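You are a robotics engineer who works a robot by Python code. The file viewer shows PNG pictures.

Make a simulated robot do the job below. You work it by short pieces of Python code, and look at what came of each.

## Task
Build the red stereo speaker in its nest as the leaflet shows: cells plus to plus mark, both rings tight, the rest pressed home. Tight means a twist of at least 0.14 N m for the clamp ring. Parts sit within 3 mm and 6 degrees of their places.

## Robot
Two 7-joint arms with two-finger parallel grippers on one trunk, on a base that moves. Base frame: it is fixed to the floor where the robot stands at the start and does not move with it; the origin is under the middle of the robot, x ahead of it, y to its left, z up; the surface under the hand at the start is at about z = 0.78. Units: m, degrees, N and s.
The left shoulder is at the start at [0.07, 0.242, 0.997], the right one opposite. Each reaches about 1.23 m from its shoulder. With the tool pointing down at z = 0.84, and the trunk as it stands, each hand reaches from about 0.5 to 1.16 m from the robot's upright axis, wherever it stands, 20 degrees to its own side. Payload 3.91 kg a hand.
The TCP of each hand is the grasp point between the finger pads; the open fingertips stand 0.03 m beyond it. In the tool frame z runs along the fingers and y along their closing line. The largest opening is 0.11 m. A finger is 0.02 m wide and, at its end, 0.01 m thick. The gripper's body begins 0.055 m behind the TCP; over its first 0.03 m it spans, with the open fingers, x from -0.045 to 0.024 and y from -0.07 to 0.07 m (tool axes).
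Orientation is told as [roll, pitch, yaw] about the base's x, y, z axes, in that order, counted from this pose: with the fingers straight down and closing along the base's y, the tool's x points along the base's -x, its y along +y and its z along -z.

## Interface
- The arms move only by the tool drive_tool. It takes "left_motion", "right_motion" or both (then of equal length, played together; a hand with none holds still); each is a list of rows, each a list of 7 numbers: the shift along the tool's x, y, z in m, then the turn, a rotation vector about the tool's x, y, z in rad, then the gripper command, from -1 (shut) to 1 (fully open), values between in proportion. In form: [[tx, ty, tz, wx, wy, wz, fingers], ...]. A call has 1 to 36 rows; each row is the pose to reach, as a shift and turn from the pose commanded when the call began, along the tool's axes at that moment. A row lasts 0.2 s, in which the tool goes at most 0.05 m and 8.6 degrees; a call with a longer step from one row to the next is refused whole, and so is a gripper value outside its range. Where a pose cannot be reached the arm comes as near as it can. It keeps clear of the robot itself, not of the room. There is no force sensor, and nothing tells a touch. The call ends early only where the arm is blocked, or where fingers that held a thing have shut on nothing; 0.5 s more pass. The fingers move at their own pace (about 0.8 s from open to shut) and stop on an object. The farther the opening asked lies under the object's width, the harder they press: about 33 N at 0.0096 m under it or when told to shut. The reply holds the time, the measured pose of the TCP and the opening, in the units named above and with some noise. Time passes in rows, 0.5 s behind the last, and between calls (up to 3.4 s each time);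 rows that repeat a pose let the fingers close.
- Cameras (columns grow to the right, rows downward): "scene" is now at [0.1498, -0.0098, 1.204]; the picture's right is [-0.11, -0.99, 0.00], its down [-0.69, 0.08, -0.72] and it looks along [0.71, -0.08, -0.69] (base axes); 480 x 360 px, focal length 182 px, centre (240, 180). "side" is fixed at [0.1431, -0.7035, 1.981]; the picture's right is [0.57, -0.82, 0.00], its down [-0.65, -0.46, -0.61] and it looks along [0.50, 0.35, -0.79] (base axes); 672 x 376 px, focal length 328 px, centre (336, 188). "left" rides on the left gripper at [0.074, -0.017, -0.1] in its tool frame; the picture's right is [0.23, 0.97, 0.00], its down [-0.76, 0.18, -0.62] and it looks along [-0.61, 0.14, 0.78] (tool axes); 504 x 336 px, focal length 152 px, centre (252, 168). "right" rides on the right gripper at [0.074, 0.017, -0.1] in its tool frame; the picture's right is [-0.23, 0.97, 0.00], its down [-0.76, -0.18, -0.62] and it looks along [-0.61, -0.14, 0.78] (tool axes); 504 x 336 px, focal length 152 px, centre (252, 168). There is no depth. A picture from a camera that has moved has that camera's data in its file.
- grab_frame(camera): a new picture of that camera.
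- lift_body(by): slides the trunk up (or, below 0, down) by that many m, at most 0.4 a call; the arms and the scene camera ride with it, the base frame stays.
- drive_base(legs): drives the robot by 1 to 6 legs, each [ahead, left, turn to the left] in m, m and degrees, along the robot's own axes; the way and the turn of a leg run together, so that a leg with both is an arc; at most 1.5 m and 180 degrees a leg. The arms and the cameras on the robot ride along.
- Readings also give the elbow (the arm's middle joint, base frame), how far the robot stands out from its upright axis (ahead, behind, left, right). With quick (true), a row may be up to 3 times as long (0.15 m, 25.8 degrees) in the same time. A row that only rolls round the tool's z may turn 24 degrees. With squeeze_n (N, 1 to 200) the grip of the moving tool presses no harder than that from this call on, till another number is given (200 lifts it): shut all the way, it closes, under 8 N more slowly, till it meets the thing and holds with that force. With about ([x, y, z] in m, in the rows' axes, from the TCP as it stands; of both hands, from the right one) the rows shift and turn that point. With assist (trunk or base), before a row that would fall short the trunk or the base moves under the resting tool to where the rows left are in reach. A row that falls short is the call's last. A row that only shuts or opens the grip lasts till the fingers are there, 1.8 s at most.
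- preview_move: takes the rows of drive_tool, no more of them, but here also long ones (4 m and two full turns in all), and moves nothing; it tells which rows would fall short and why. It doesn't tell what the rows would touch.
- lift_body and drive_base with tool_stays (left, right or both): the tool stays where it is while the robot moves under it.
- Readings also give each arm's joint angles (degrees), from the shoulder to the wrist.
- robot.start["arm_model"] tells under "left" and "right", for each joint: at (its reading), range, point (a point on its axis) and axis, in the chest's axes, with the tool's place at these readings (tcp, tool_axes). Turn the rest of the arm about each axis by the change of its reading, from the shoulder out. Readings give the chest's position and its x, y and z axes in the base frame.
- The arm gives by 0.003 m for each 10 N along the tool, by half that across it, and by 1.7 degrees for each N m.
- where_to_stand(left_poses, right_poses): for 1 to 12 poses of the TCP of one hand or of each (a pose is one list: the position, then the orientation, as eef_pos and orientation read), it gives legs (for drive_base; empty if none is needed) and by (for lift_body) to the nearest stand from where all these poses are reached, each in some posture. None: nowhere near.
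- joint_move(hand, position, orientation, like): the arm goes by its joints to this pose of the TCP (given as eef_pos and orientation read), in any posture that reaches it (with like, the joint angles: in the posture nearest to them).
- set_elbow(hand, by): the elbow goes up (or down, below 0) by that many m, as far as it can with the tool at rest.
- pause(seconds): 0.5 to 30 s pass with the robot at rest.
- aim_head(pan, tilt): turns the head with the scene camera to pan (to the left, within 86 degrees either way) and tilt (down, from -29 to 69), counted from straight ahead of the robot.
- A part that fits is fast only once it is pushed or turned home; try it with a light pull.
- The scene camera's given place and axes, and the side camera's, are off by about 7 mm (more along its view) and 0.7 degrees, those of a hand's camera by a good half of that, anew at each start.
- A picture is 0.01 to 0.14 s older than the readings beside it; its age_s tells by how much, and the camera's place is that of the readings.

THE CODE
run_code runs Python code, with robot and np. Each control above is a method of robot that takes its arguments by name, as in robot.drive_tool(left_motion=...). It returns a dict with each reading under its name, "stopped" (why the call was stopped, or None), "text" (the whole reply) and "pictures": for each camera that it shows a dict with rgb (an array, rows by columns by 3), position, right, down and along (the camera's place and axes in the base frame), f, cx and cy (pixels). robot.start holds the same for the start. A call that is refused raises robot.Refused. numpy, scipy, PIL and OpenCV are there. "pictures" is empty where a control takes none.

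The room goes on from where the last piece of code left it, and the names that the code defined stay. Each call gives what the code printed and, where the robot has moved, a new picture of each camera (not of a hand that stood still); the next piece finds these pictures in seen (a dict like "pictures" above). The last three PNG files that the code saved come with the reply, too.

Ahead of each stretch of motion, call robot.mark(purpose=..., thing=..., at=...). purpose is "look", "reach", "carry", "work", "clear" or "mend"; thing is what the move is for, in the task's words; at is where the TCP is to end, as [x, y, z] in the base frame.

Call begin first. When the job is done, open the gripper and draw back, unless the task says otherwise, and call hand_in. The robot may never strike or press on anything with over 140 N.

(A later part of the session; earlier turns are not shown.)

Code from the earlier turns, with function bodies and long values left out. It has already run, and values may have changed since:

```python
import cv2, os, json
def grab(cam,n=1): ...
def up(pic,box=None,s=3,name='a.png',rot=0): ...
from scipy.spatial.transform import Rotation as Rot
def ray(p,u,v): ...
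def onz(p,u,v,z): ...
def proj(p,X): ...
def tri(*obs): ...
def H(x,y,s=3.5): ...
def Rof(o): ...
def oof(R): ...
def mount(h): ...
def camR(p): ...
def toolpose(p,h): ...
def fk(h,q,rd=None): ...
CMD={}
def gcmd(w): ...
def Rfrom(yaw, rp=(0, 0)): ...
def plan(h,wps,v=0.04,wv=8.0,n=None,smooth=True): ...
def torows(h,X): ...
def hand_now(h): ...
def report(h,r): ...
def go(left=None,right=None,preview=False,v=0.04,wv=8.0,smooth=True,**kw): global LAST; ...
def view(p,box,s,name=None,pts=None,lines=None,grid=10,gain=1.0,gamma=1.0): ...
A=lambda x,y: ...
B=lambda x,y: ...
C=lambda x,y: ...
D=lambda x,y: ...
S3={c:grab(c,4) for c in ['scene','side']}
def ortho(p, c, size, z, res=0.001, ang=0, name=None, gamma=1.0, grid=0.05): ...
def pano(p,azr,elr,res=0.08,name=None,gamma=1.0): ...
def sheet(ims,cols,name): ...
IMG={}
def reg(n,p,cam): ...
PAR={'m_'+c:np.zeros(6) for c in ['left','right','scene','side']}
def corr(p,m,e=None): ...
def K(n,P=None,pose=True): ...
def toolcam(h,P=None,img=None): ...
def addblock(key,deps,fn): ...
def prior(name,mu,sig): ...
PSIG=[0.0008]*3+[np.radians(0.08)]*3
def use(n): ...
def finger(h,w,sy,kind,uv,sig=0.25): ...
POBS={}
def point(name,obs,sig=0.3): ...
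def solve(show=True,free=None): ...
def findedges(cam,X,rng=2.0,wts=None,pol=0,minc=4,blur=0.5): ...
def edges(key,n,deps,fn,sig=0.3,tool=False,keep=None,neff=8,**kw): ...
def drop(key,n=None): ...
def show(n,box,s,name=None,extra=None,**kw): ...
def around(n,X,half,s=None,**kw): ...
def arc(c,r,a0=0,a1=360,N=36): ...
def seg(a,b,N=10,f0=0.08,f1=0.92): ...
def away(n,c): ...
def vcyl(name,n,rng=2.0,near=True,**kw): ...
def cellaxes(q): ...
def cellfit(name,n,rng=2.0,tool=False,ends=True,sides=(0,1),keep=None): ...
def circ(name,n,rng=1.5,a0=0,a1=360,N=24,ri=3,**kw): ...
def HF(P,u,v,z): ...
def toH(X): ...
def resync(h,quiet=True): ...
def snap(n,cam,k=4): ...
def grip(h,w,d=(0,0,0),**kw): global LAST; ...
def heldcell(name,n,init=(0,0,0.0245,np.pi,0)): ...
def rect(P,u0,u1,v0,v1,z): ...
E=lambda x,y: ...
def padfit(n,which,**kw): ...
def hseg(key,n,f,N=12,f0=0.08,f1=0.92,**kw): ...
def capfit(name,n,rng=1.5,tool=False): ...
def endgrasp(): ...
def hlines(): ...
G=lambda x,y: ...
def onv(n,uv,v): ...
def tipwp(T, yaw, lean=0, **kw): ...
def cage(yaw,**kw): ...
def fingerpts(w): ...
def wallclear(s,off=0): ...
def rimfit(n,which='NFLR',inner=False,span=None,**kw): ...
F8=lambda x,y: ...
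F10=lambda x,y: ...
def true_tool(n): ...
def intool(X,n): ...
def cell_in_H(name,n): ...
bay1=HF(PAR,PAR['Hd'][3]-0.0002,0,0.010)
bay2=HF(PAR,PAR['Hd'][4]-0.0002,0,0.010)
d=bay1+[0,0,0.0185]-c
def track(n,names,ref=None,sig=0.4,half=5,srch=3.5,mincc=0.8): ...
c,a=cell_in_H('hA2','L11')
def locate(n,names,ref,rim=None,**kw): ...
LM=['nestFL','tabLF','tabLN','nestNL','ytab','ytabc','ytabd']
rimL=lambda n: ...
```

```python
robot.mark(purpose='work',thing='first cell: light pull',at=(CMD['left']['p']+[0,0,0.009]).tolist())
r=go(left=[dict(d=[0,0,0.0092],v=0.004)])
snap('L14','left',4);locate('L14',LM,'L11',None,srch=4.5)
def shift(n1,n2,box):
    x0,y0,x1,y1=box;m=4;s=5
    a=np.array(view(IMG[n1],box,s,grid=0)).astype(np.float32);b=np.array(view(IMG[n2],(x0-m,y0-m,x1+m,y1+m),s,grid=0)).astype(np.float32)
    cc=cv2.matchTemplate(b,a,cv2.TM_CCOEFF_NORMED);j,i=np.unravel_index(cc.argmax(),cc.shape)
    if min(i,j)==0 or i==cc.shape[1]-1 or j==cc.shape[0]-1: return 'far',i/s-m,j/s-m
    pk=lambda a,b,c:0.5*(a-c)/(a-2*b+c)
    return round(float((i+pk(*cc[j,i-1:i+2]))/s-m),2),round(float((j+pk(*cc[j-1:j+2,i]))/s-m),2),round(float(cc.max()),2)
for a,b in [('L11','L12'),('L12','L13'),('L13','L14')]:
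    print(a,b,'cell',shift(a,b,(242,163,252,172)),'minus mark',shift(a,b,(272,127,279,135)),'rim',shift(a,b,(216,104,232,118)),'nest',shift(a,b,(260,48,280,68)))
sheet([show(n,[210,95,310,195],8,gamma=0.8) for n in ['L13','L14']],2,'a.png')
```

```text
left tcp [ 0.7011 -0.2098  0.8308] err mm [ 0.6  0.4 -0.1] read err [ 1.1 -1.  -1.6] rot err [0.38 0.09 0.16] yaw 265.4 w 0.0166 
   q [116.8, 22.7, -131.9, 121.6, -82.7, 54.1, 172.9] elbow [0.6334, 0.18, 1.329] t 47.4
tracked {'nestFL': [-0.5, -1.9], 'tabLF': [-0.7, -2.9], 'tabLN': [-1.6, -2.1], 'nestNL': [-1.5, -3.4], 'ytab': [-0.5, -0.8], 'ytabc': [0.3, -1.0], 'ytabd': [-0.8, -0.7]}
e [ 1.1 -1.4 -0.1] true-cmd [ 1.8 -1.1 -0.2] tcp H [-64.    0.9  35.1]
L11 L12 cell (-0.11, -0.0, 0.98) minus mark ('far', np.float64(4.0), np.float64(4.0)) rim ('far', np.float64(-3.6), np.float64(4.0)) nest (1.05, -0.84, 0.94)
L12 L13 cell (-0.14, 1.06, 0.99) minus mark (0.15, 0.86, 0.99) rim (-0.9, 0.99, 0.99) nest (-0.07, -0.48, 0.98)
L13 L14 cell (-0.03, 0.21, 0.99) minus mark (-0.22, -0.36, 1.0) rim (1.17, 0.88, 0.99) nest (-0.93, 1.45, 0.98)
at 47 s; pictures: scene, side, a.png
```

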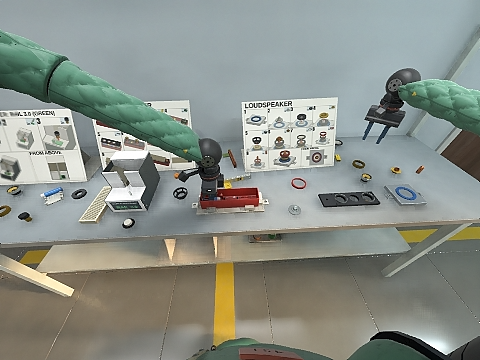

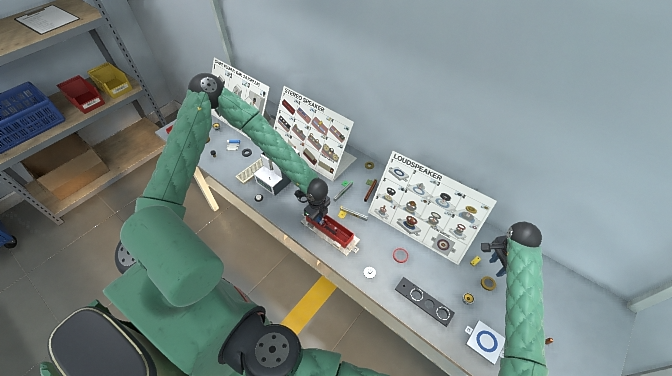

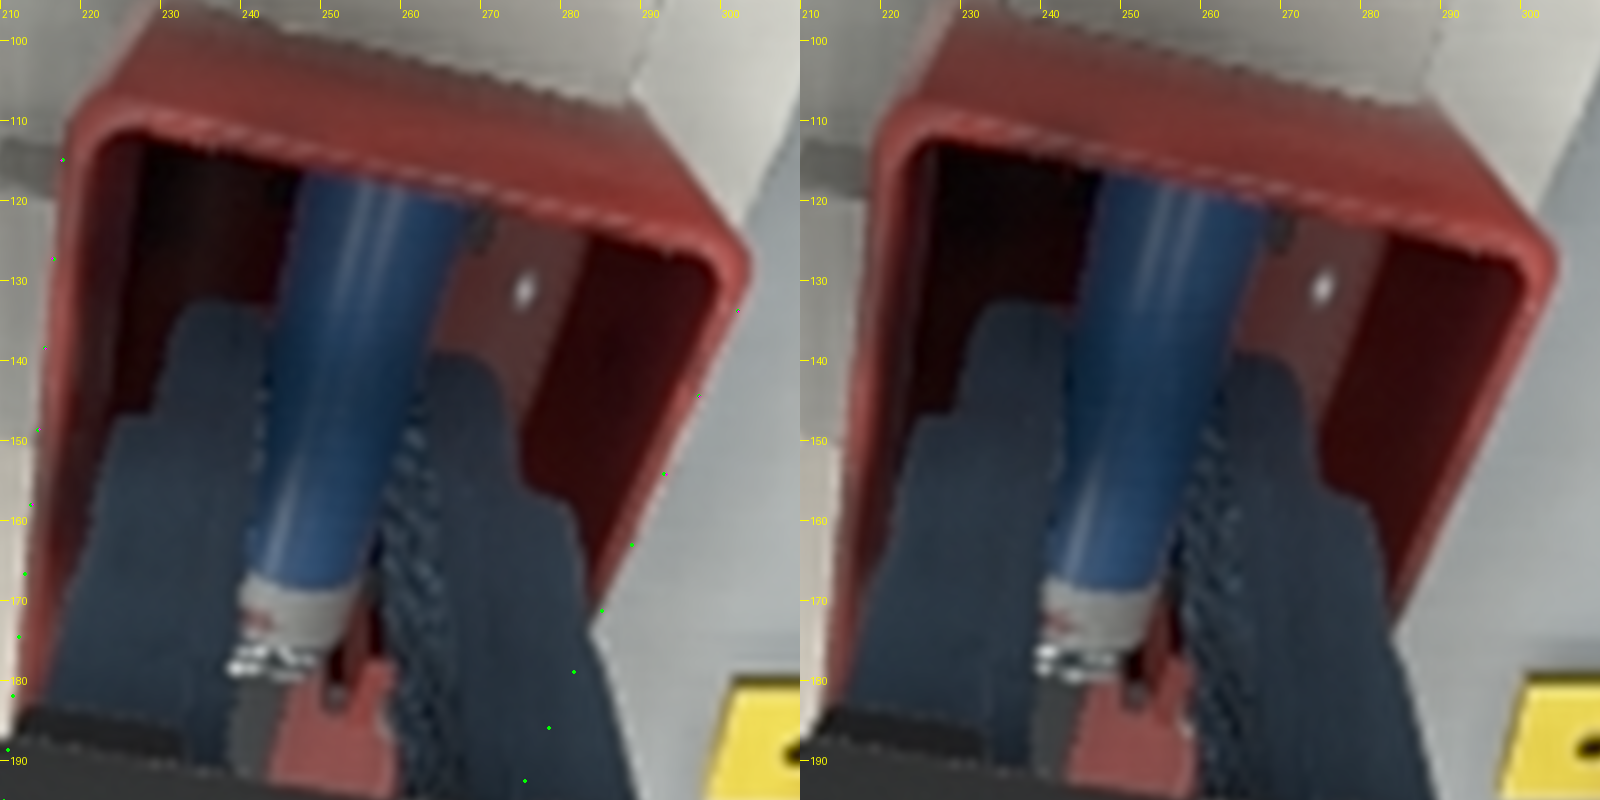

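```python
robot.mark(purpose='clear',thing='first cell',at=(CMD['left']['p']+[0,0,0.05]).tolist())
r=go(left=[dict(d=[-0.0004,0.0005,-0.003],t=1.5)])
r=grip('left',0.0215)
cB=PAR['cellB'];tg=cB[:3]+[0,0,0.0232];print(cB,np.degrees(cB[3]))
robot.mark(purpose='reach',thing='second cell',at=tg.tolist())
W=[dict(d=[0,0,0.05],v=0.025),dict(p=[0.715,-0.07,0.985],rp=(0,0),w=0.03),dict(p=[0.77,0.22,0.985],yaw=283),dict(p=tg+[0,0,0.04],yaw=303.8)]
go(left=W,preview=True)
r=go(left=W)
snap('L15','left',4)
for it in range(3):
    cellfit('cellB','L15',[3,2,1][it],keep=lambda m:(m[:,1]<130)|((m[:,0]>237)&(m[:,0]<263)))
    solve(False,free=['e_L15','cellB'])
print(PAR['cellB'],PAR['e_L15'],intool(PAR['cellB'],'L15'))
show('L15',[200,70,320,190],9,'a.png')
```

```text
left tcp [ 0.7003 -0.2096  0.828 ] err mm [0.1 0.1 0.1] read err [ 2.1  0.2 -1.1] rot err [ 0.09 -0.04  0.23] yaw 265.4 w 0.0166 
   q [116.7, 22.7, -132.0, 121.8, -83.2, 53.8, 173.3] elbow [0.6374, 0.1777, 1.3289] t 48.2
left tcp [ 0.6997 -0.2092  0.8279] err mm [-0.4  0.5 -0. ] read err [-0.2 -0.3 -0.7] rot err [0.14 0.1  0.21] yaw 265.4 w 0.0212 
   q [116.7, 22.7, -132.0, 121.8, -83.2, 53.8, 173.2] elbow [0.6347, 0.1792, 1.3269] t 49.0
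[0.8381 0.4413 0.7954 2.1601] 123.76284393495607
24 rows: every row is in reach
left tcp [0.8377 0.4423 0.8574] err mm [-0.4  1.  -1.2] read err [-0.9  1.4 -2.2] rot err [0.18 0.11 0.09] yaw 303.8 w 0.0302 
   q [109.7, 73.9, -122.4, 88.2, -84.3, 76.5, 136.2] elbow [0.3459, 0.5094, 1.165] t 54.8
[0.8382 0.4413 0.7954 2.1595] [-0.0007  0.0018  0.0009  0.0008  0.0003  0.0002] [-0.0033 -0.0007  0.063 ]
at 55 s; pictures: scene, left, side, a.png
```

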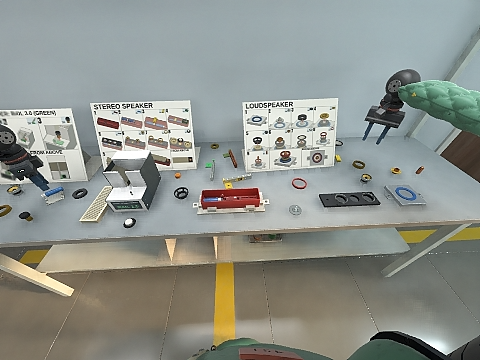

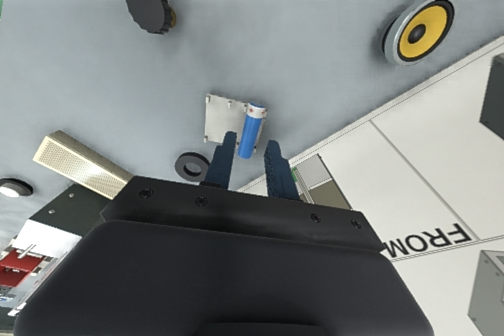

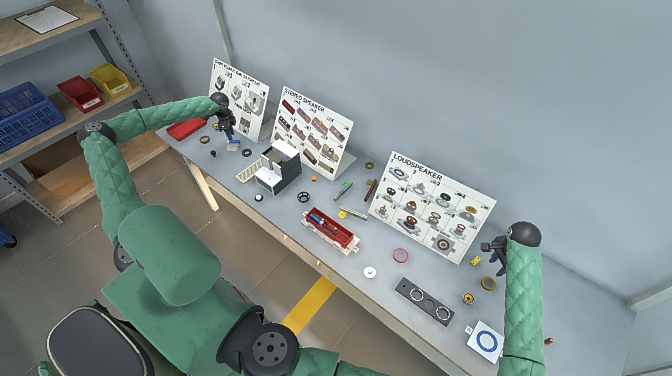

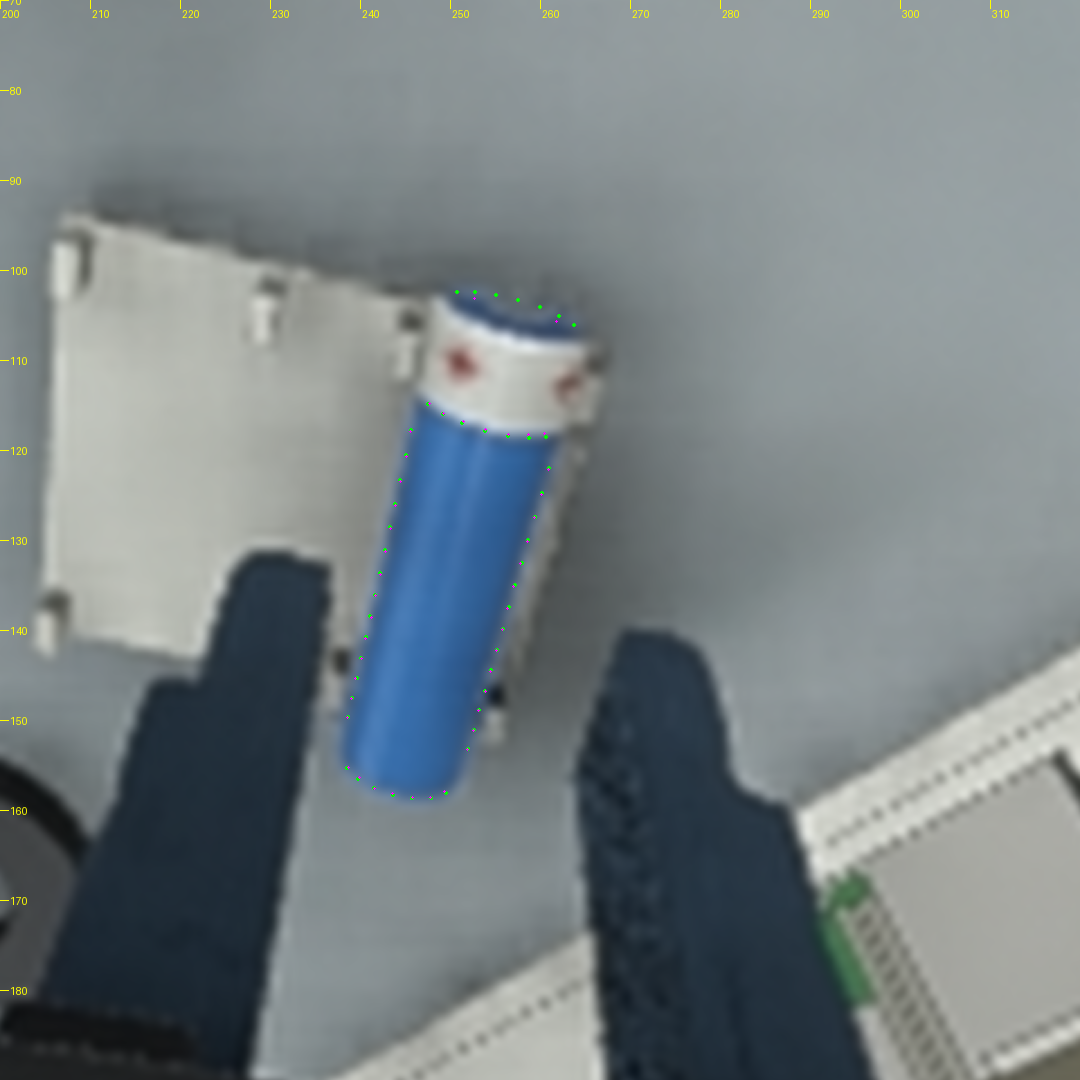

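```python
t,R=true_tool('L15'); d=PAR['cellB'][:3]-(t+R@np.array([0,0,0.0230]))
r=go(left=[dict(d=[d[0],d[1],-0.015],v=0.015),dict(d=[0,0,d[2]+0.015],v=0.012)])
snap('L16','left',3)
PAR['e_L16']=PAR['e_L15'].copy();prior('e_L16',PAR['e_L15']*0.6,PSIG)
for it in range(3):
    cellfit('cellB','L16',[2,1.5,1][it],keep=lambda m:(m[:,1]<130)|((m[:,0]>237)&(m[:,0]<262)))
    for n in ['L15','L16']: circ('drvL',n,[3,2,1.5][it],wts=(1,0.5,-1),pol=1)
    solve(False,free=['e_L15','e_L16','cellB','drvL'])
x=intool(PAR['cellB'],'L16');print(x,PAR['e_L15'],PAR['e_L16'])
assert abs(x[0])<0.004 and abs(x[1])<0.003 and 0.0205<x[2]<0.026
dd=CMD['left']['R']@np.array([0,x[1],x[2]-0.023])
r=grip('left',0,dd if np.linalg.norm(dd)>0.0007 else (0,0,0),squeeze_n=200)
snap('L17','left',4)
sheet([show(n,[215,95,295,190],9) for n in ['L16','L17']],2,'a.png')
```

```text
left tcp [0.8404 0.4393 0.8187] err mm [1.  0.9 0.1] read err [-0.2  0.5 -0.5] rot err [0.09 0.08 0.21] yaw 303.8 w 0.0302 
   q [108.3, 72.6, -125.2, 87.5, -83.8, 72.3, 136.4] elbow [0.3535, 0.5029, 1.1598] t 56.0
[ 0.0009 -0.0003  0.0237] [-0.0005  0.0017  0.0001 -0.      0.0005  0.0004] [-0.0013  0.0014  0.0003  0.0001  0.0005 -0.0004]
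left tcp [0.8403 0.4394 0.8185] err mm [1.2 1.2 0.6] read err [-0.   0.6 -0.1] rot err [0.12 0.1  0.18] yaw 303.8 w 0.017 
   q [105.8, 73.0, -122.0, 87.5, -84.7, 73.1, 136.5] elbow [0.3543, 0.5047, 1.1558] t 56.7
at 57 s; pictures: scene, left, side, a.png
```

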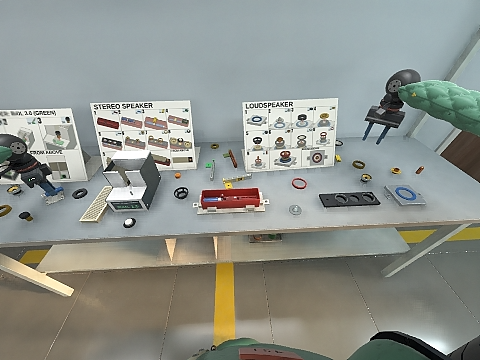

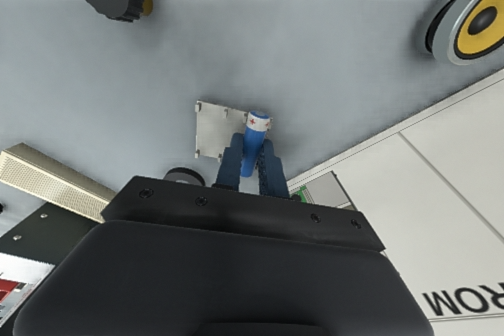

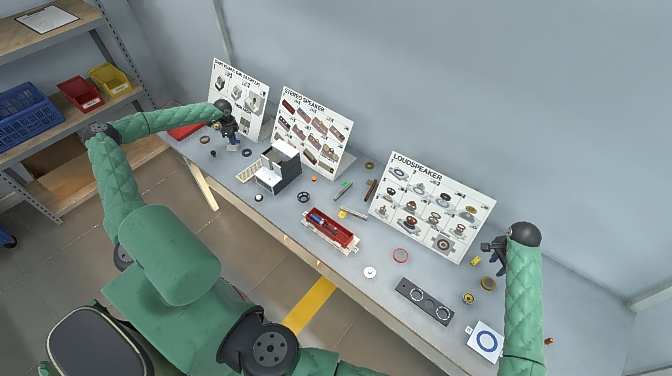

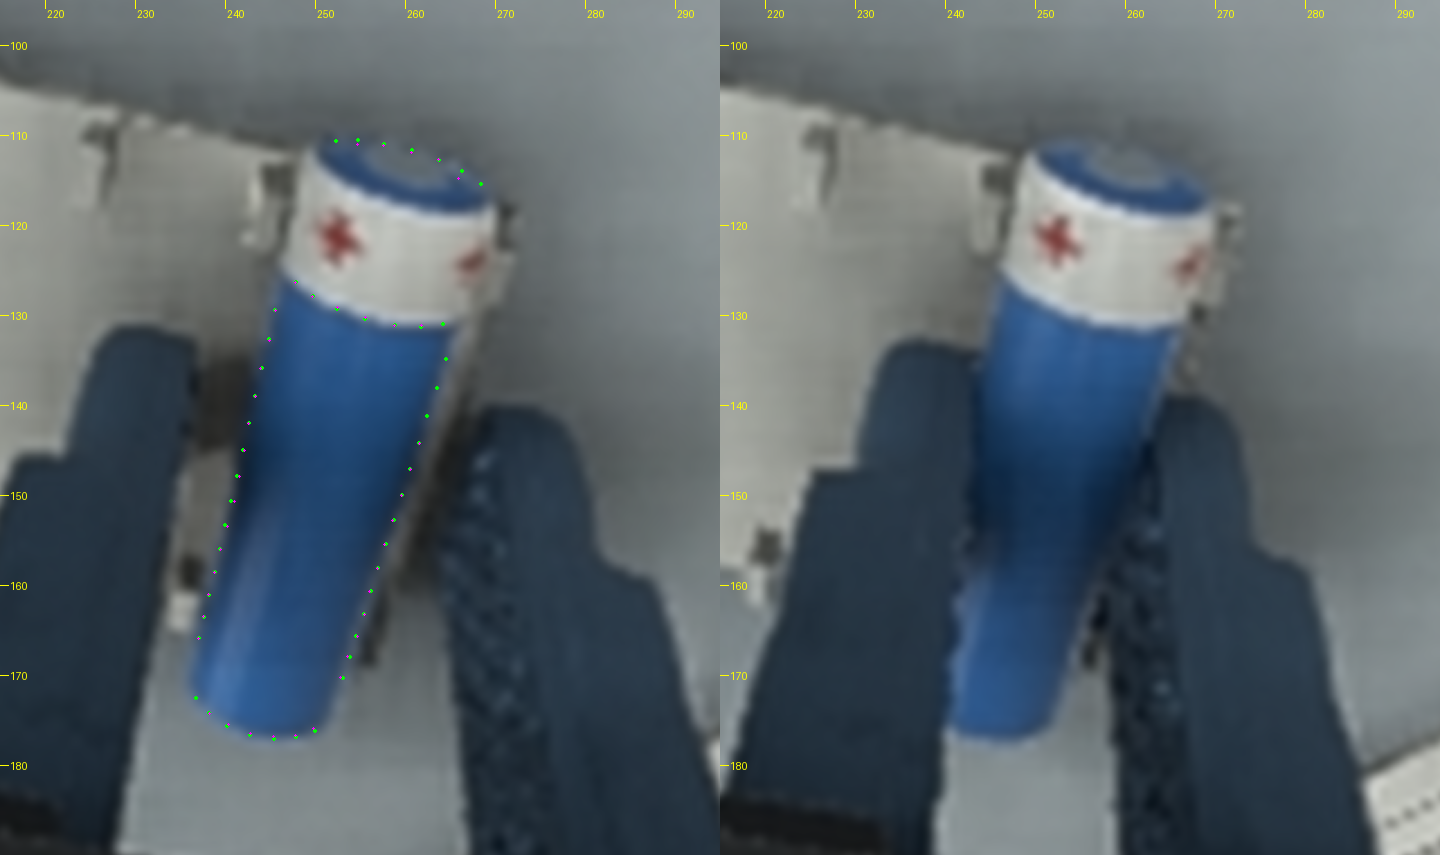

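```python
robot.mark(purpose='carry',thing='second cell',at=(bay2+[0,0,0.024]).tolist())
W=[dict(d=[0,0,0.025],v=0.02),dict(p=[0.77,0.27,0.975],yaw=235),dict(p=[0.715,-0.05,0.975],yaw=150),dict(p=bay2+[0,0,0.068],yaw=86.1)]
go(left=W,preview=True)
r=go(left=W)
snap('L18','left',6)
print(shift('L17','L18',(245,112,268,135)))
show('L18',[190,0,330,200],7,'a.png',extra=hlines(),gamma=0.8)
```

```text
Traceback (most recent call last):
  File "code46", line 4, in <module>
    go(left=W,preview=True)
    ~~^^^^^^^^^^^^^^^^^^^^^
  File "code8", line 62, in go
    r=robot.preview_move(**a); print(N,'rows:',r['text']); return X
Refused: the rows must be a list of 1 to 36 entries
at 57 s; pictures: none, as the robot has not moved
```

```python
def plan(h,wps,v=0.04,wv=8.0,n=None,smooth=True):
    c=CMD[h]; st=[np.r_[c['p'],c['yaw'],c['rp'],c['w']]]; T=[0]
    for w in wps:
        s=st[-1].copy()
        if 'p' in w: s[:3]=w['p']
        if 'd' in w: s[:3]+=w['d']
        if 'z' in w: s[2]=w['z']
        if 'yaw' in w: s[3]=w['yaw']
        if 'rp' in w: s[4:6]=w['rp']
        if 'w' in w: s[6]=w['w']
        d=s-st[-1]
        T.append(T[-1]+max(np.linalg.norm(d[:3])/w.get('v',v),np.linalg.norm(d[3:6])/w.get('wv',wv),w.get('t',0.6))); st.append(s)
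    st=np.array(st);T=np.array(T); win=(min(2.0,T[-1]) if smooth is True else float(smooth))
    N=n or max(1,int(np.ceil(T[-1]+win-0.01)))
    tt=np.arange(1,N+1)/N*(T[-1]+win); ks=np.linspace(0,win,21)
    return np.mean([np.stack([np.interp(tt-k,T,st[:,j]) for j in range(7)],1) for k in ks],0)
go(left=W,preview=True)
r=go(left=W)
snap('L18','left',6)
print(shift('L17','L18',(245,112,268,135)))
show('L18',[190,0,330,200],7,'a.png',extra=hlines(),gamma=0.8)
```

```text
31 rows: every row is in reach
left tcp [ 0.6969 -0.2758  0.8736] err mm [ 0.1  1.6 -0.1] read err [1.  0.2 0.3] rot err [0.05 0.16 0.31] yaw 86.1 w 0.017 
   q [101.6, 26.5, -108.3, 119.6, -87.6, 73.4, -2.4] elbow [0.6659, 0.2075, 1.2091] t 63.8
(0.09, -0.03, 0.92)
at 64 s; pictures: scene, left, side, a.png
```

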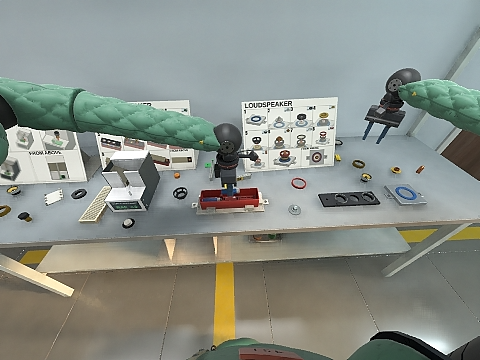

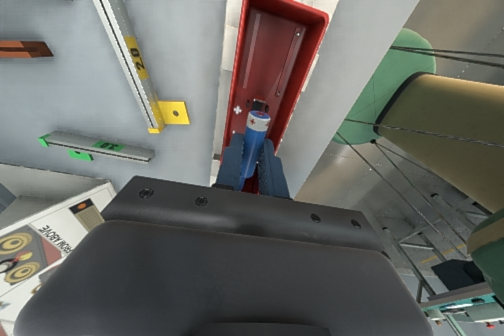

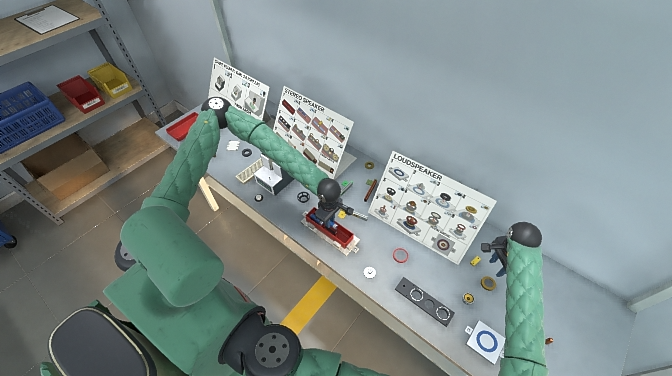

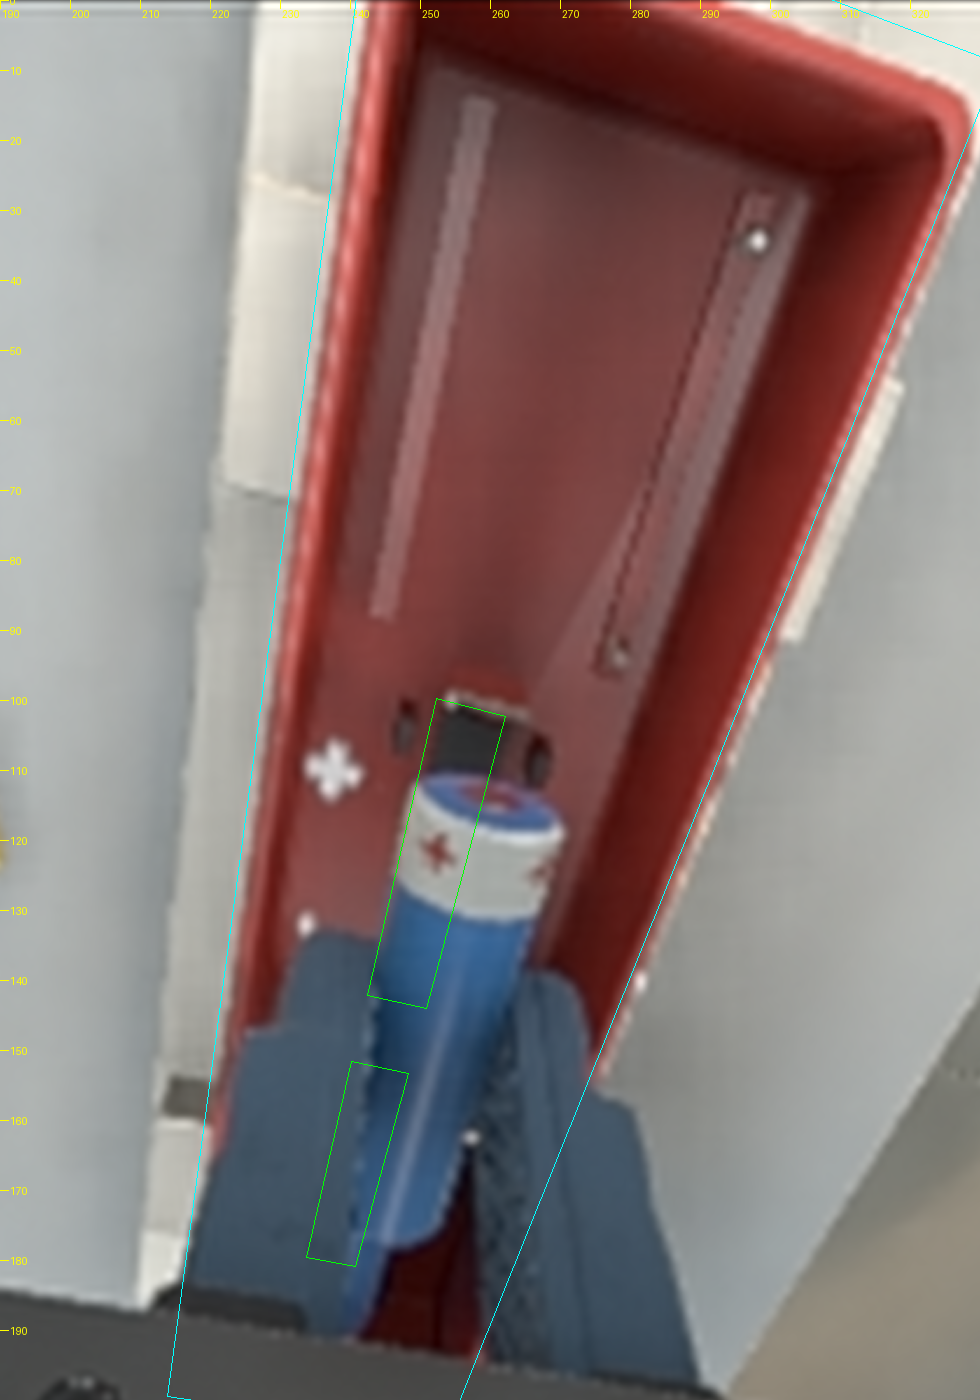

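```python
PS2=[0.0015]*3+[np.radians(0.1),np.radians(0.1),np.radians(0.25)]
def loose(n): use(n);prior('e_'+n,np.zeros(6),PS2)
loose('L18');J=lambda x,y:(190+x/7,y/7)
point('plus2',dict(L18=J(334,770)),0.25);point('minus2',dict(L18=J(307,924)),0.3);point('c2p',dict(L18=J(486,705)),0.4);point('bpin1',dict(L18=J(618,657)),0.4);point('bpin2',dict(L18=J(758,240)),0.4);point('pinN',dict(L18=J(471,1138)),0.5)
for it in range(3):
    rimfit('L18','NFR',rng=[4,2,1.2][it],keep=lambda m:m[:,1]<150)
    solve(False,free=['e_L18','c2p','bpin1','bpin2'])
print(PAR['e_L18'],[(n,toH(PAR[n])*1000) for n in ['c2p','bpin1','bpin2']])
heldcell('hB','L17',(0.0012,-0.0003,0.0235,0,0))
c,a=cell_in_H('hB','L18')
show('L18',[210,0,335,185],7,'a.png',gamma=0.8,pts=[PAR[n] for n in ['plus2','minus2','c2p','bpin1','bpin2','pinN']])
```

```text
[ 0.0012 -0.0024  0.0009  0.0006  0.0003  0.0002] [('c2p', array([37.1209, -1.2439, 14.9419])), ('bpin1', array([ 46.4681, -17.8476,   9.9995])), ('bpin2', array([ 94.8139, -18.3421,   8.0778]))]
hB [ 0.1509 -0.043  24.4798] [0.2797 0.2717]
cell centre H [ 3.1352  1.2414 54.3857] yaw err 0.08277113590636635 plus end up -0.34233316659909907
at 64 s; pictures: a.png
```

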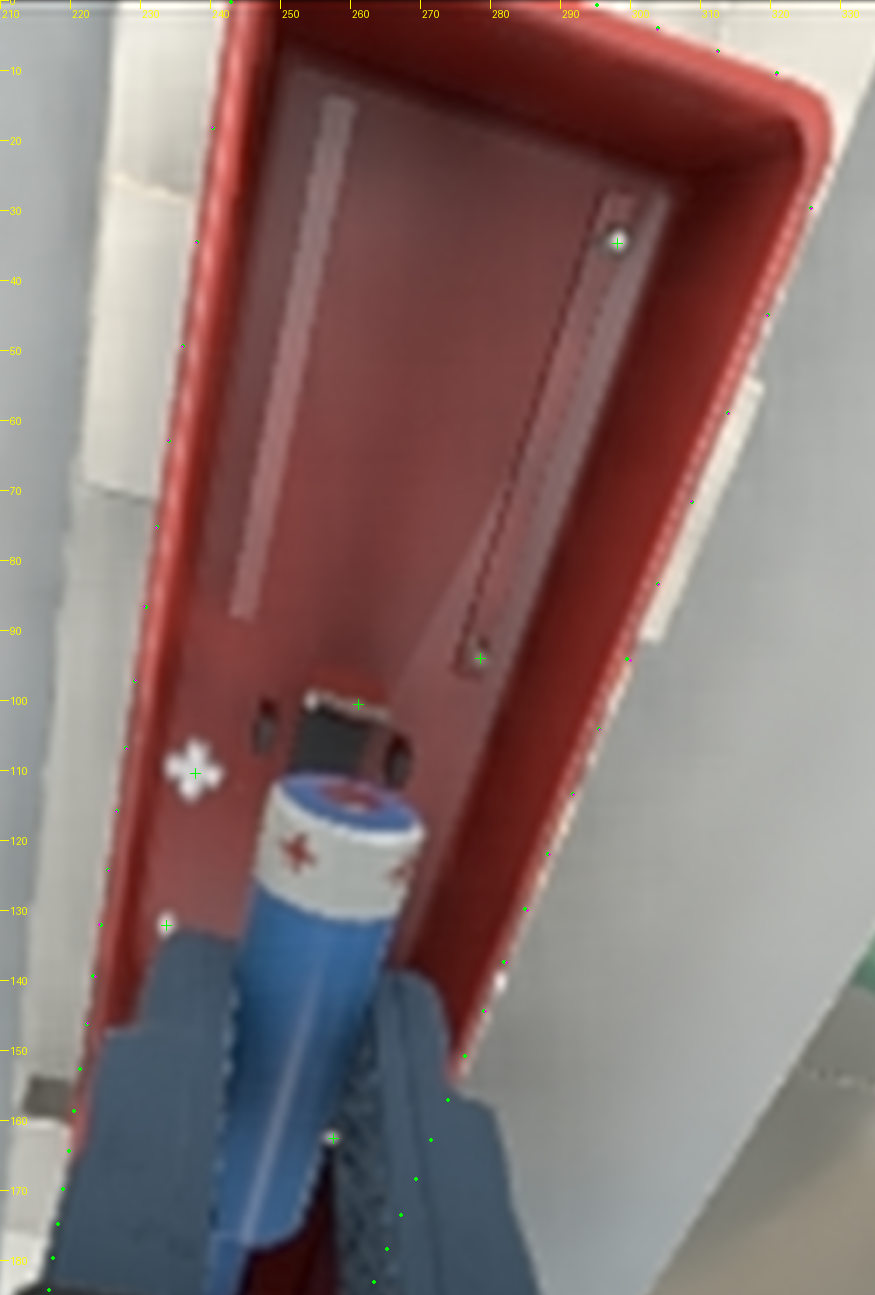

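```python
PAR['hB'][0]=0.0005;PAR['hB'][2]=0.0239
c,a=cell_in_H('hB','L18'); bay2=HF(PAR,0.0025,-0.0001,0.0105)
d=bay2+[0,0,0.018]-c
r=go(left=[dict(d=[d[0],d[1],-0.004],t=1),dict(d=[0,0,d[2]+0.004],v=0.01)])
rimR=lambda n:rimfit(n,'NFR',rng=1.5,keep=lambda m:m[:,1]<145)
snap('L19','left',4);loose('L19');locate('L19',['plus2','bpin2','bpin1'],'L18',rimR,srch=4.5,half=4,mincc=0.7);c,a=cell_in_H('hB','L19')
show('L19',[210,0,335,185],7,'a.png',gamma=0.8,pts=[PAR[n] for n in ['plus2','c2p','bpin1','bpin2']])
```

```text
cell centre H [ 3.4849  1.2455 54.9651] yaw err 0.08277113590636644 plus end up -0.34233316659909907
left tcp [ 0.6975 -0.2744  0.8462] err mm [ 1.9  1.9 -1.1] read err [ 1.4  0.7 -0.5] rot err [-0.07  0.17  0.28] yaw 86.1 w 0.017 
   q [99.7, 26.3, -109.5, 119.4, -90.1, 72.3, -2.0] elbow [0.6635, 0.2043, 1.1937] t 65.3
tracked {'plus2': [-0.2, 0.6], 'bpin2': [-1.5, 2.2], 'bpin1': [-1.4, -0.0]}
e [ 0.1 -1.   0.8] true-cmd [ 2.   0.9 -0.2] tcp H [ 0.2  0.6 51.3]
cell centre H [ 0.7824  0.5665 27.4154] yaw err 0.017771664953090054 plus end up -0.18576175364953548
at 65 s; pictures: scene, left, side, a.png
```

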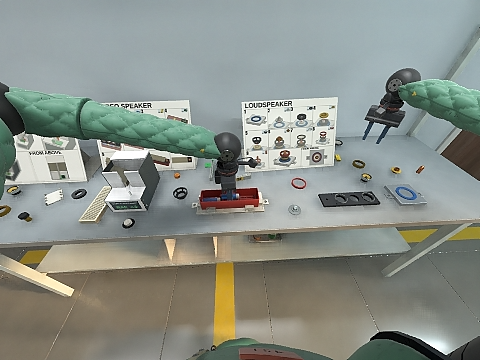

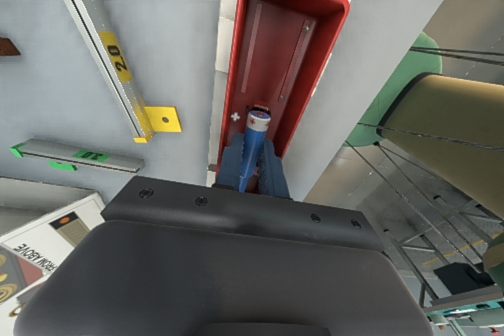

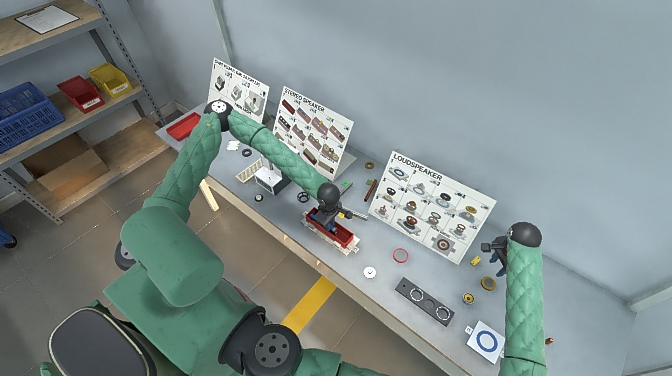

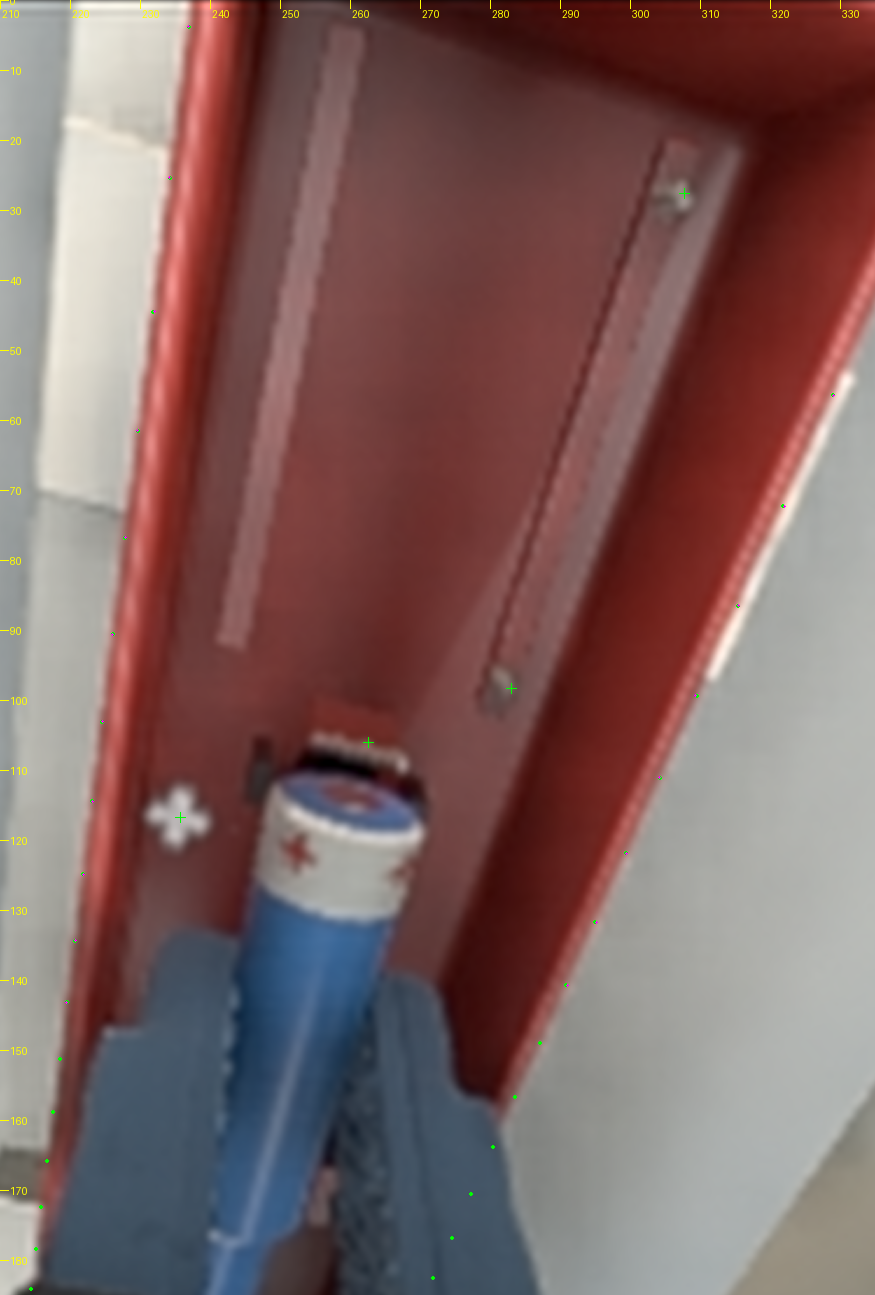

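```python
robot.mark(purpose='work',thing='second cell: press home',at=(CMD['left']['p']+[0,0,-0.017]).tolist())
dH=lambda u,v,z=0:HF(PAR,u,v,z)-HF(PAR,0,0,0)
r=go(left=[dict(d=dH(0.0013,-0.0008,-0.0005),t=2),dict(d=[0,0,-0.0195],v=0.004)])
snap('L20','left',4);loose('L20');locate('L20',['plus2','bpin2','bpin1'],'L19',rimR,srch=4.5,half=4,mincc=0.7);c,a=cell_in_H('hB','L20')
print(shift('L19','L20',(248,118,264,135)))
show('L20',[210,70,310,190],9,'a.png',gamma=0.8,pts=[PAR[n] for n in ['plus2','c2p','bpin1','bpin2']])
```

```text
left tcp [ 0.6973 -0.2769  0.829 ] err mm [2.6 0.6 1.8] read err [0.7 1.1 0.7] rot err [0.04 0.14 0.33] yaw 86.1 w 0.017 
   q [98.4, 25.9, -110.2, 118.9, -91.6, 71.8, -1.5] elbow [0.6669, 0.2025, 1.1816] t 67.4
tracked {'plus2': [-0.5, -1.7], 'bpin2': [-0.9, -2.1], 'bpin1': [-1.2, -3.5]}
e [-0.4  1.   0.7] true-cmd [2.2 1.6 2.6] tcp H [ 0.8 -0.1 34.1]
cell centre H [ 1.276  -0.1207 10.207 ] yaw err 0.06688399682222572 plus end up -0.32451255246275484
(0.24, 0.08, 0.98)
at 67 s; pictures: scene, left, side, a.png
```

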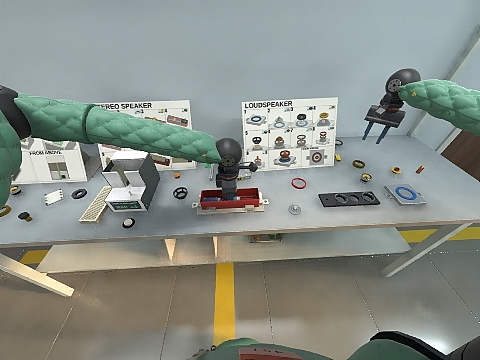

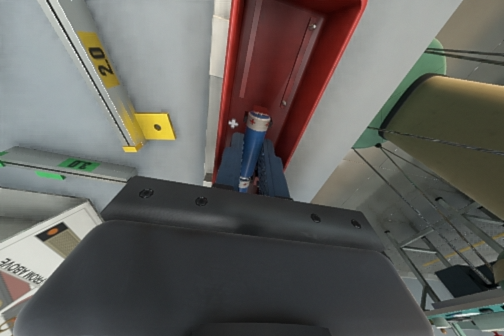

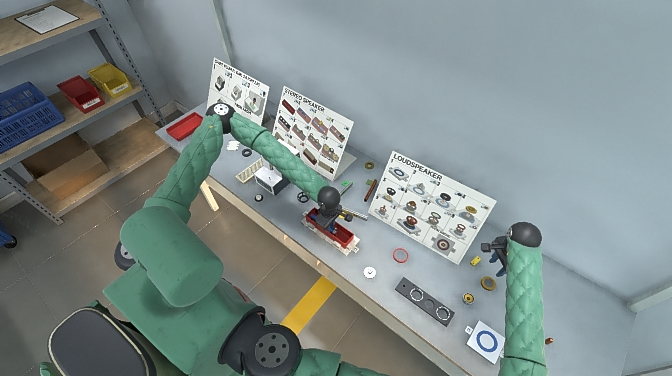

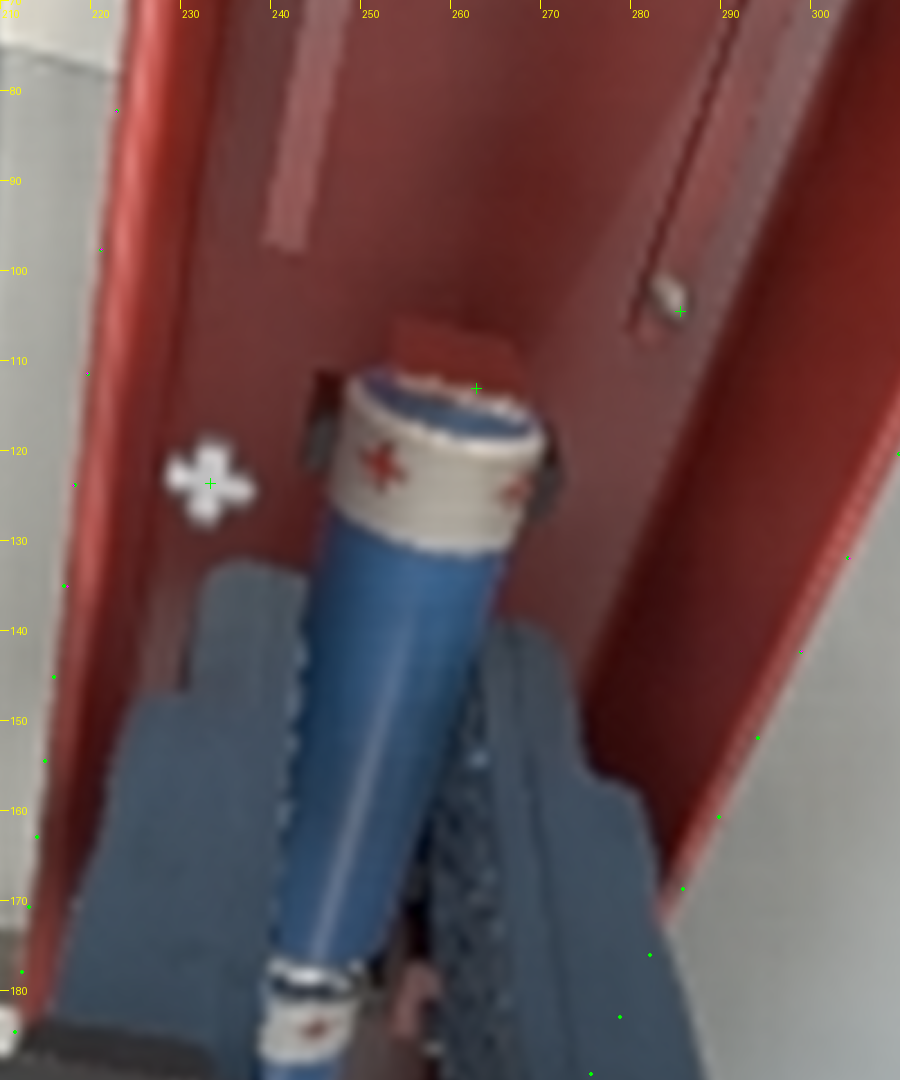

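```python
robot.mark(purpose='work',thing='second cell: press home and light pull',at=(CMD['left']['p']+[0,0,0.004]).tolist())
r=go(left=[dict(d=[0,0,-0.004],t=2),dict(t=2),dict(d=[0,0,0.0085],t=3)],smooth=0.5)
snap('L21','left',4)
for a,b in [('L20','L21')]:
    print(a,b,'cell',shift(a,b,(248,118,264,135)),'plus mark',shift(a,b,(227,117,240,130)),'contact',shift(a,b,(238,176,252,188)),'table tab',shift(a,b,(148,115,178,142)))
sheet([show(n,[140,85,310,195],5.5,gamma=0.8) for n in ['L20','L21']],2,'a.png')
```

```text
left tcp [ 0.6956 -0.2763  0.8314] err mm [ 0.9  1.2 -0.3] read err [ 1.5  0.5 -1.1] rot err [0.27 0.26 0.35] yaw 86.1 w 0.017 
   q [99.0, 25.7, -110.6, 119.0, -91.3, 71.5, -1.5] elbow [0.6656, 0.2005, 1.1842] t 69.4
L20 L21 cell (-0.0, 0.03, 1.0) plus mark (-0.02, 0.62, 1.0) contact (0.14, 0.98, 0.86) table tab (0.71, -0.57, 0.99)
at 69 s; pictures: scene, side, a.png
```

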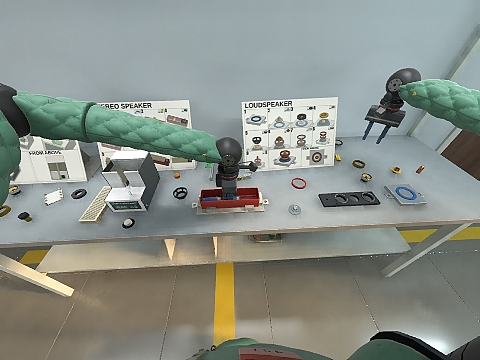

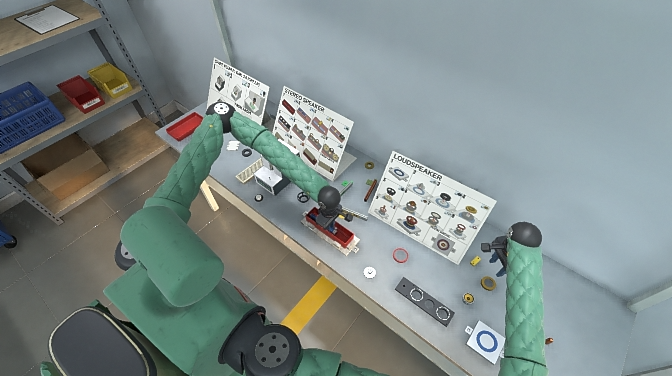

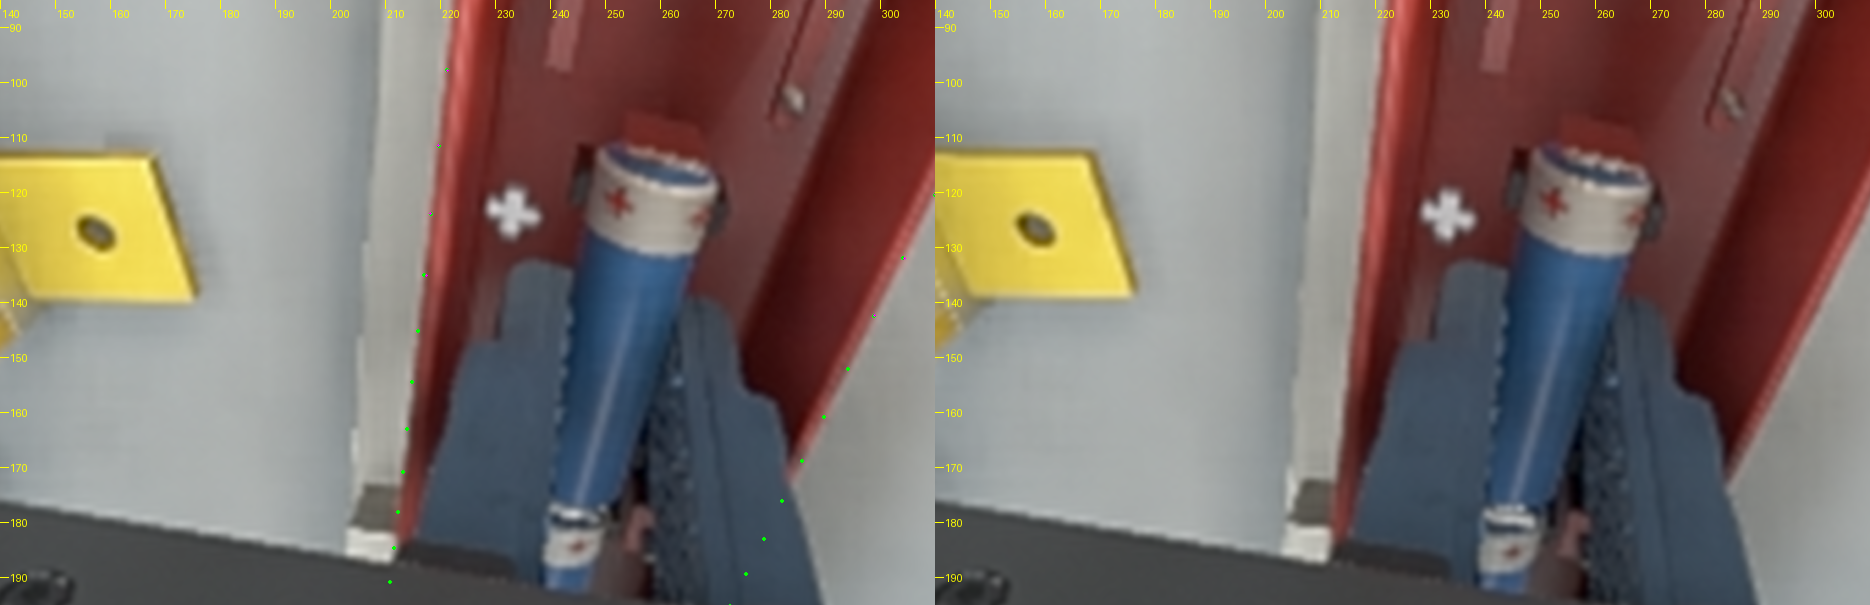

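```python
robot.mark(purpose='clear',thing='second cell',at=(CMD['left']['p']+[0,0,0.05]).tolist())
r=go(left=[dict(d=[0,0,-0.0033],t=1.5)])
r=grip('left',0.0215)
k=K('R2');Q=lambda x,y:(280+(x-1200)/8,75+(y-800)/8)
for z in [0.787]:
    cs=np.array([onz(k,*Q(*q),z) for q in [(1385,890),(1302,960),(1418,1128),(1498,1068),(1361,951),(1441,1075)]]);print(cs, np.linalg.norm(cs[4]-cs[5]))
stp=cs[4:].mean(0);d=cs[5]-cs[4]+cs[2]-cs[1]+cs[3]-cs[0];sy=np.degrees(np.arctan2(d[1],d[0]));print(stp,sy)
b0=onz(k,1057/3.5,165/3.5,0.785);b1=onz(k,1324/3.5,421/3.5,0.784);print('leaflet side',b0,b1)
def onplane(p,u,v,X0,nn):
    o,d=ray(p,u,v);return o+d*((X0-o)@nn)/(d@nn)
nn=np.cross(b1-b0,[0,0,1])
for q in [(1400,374),(1764,590)]: print(onplane(k,q[0]/3.5,q[1]/3.5,b0,nn))
tc=toolcam('right')
for q in [(1285,630),(456,760),(1410,775),(1400,805),(345,940)]: print([onplane(tc,q[0]/3.5,q[1]/3.5,np.array([x,0,0]),np.array([1,0,0])) for x in (0.012,0.024)])
view(S3['scene'],(355,75,425,155),12,'a.png',gamma=0.6);view(IMG['sd5'],(295,160,355,225),14,'b.png',gamma=0.6);view(IMG['s5'],(180,110,255,200),11,'c.png',gamma=0.6)
```

```text
left tcp [ 0.6954 -0.2759  0.8275] err mm [ 0.7  1.6 -0.9] read err [ 1.9  0.4 -1.2] rot err [0.01 0.18 0.35] yaw 86.1 w 0.017 
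   q [98.7, 25.8, -110.7, 119.0, -91.7, 71.3, -1.3] elbow [0.6659, 0.2011, 1.1821] t 70.1
left tcp [ 0.6959 -0.2772  0.8293] err mm [1.2 0.3 0.9] read err [ 0.9 -0.2 -0.9] rot err [0.12 0.25 0.37] yaw 86.1 w 0.022 
   q [98.7, 25.7, -110.7, 119.0, -91.6, 71.3, -1.3] elbow [0.6667, 0.2008, 1.182] t 70.9
[[ 0.8966 -0.8137  0.787 ]
 [ 0.8913 -0.832   0.787 ]
 [ 0.9361 -0.8446  0.787 ]
 [ 0.9413 -0.8261  0.787 ]
 [ 0.9003 -0.8244  0.787 ]
 [ 0.932  -0.8336  0.787 ]] 0.03300096736313649
[ 0.9161 -0.829   0.787 ] -15.772557159189798
leaflet side [ 0.8617 -0.7787  0.785 ] [ 1.053  -0.7824  0.784 ]
[ 0.9375 -0.7802  0.913 ]
[ 0.9717 -0.7809  0.978 ]
[array([ 0.012 ,  0.0623, -0.0468]), array([ 0.024 ,  0.054 , -0.0571])]
[array([ 0.012 , -0.0704, -0.0468]), array([ 0.024 , -0.0529, -0.0571])]
[array([ 0.012 ,  0.0623, -0.0689]), array([ 0.024,  0.054, -0.075])]
[array([ 0.012 ,  0.0593, -0.0719]), array([ 0.024 ,  0.0516, -0.0774])]
[array([ 0.012 , -0.0676, -0.0743]), array([ 0.024 , -0.0506, -0.0793])]
at 71 s; pictures: scene, left, side, a.png, b.png, c.png
```

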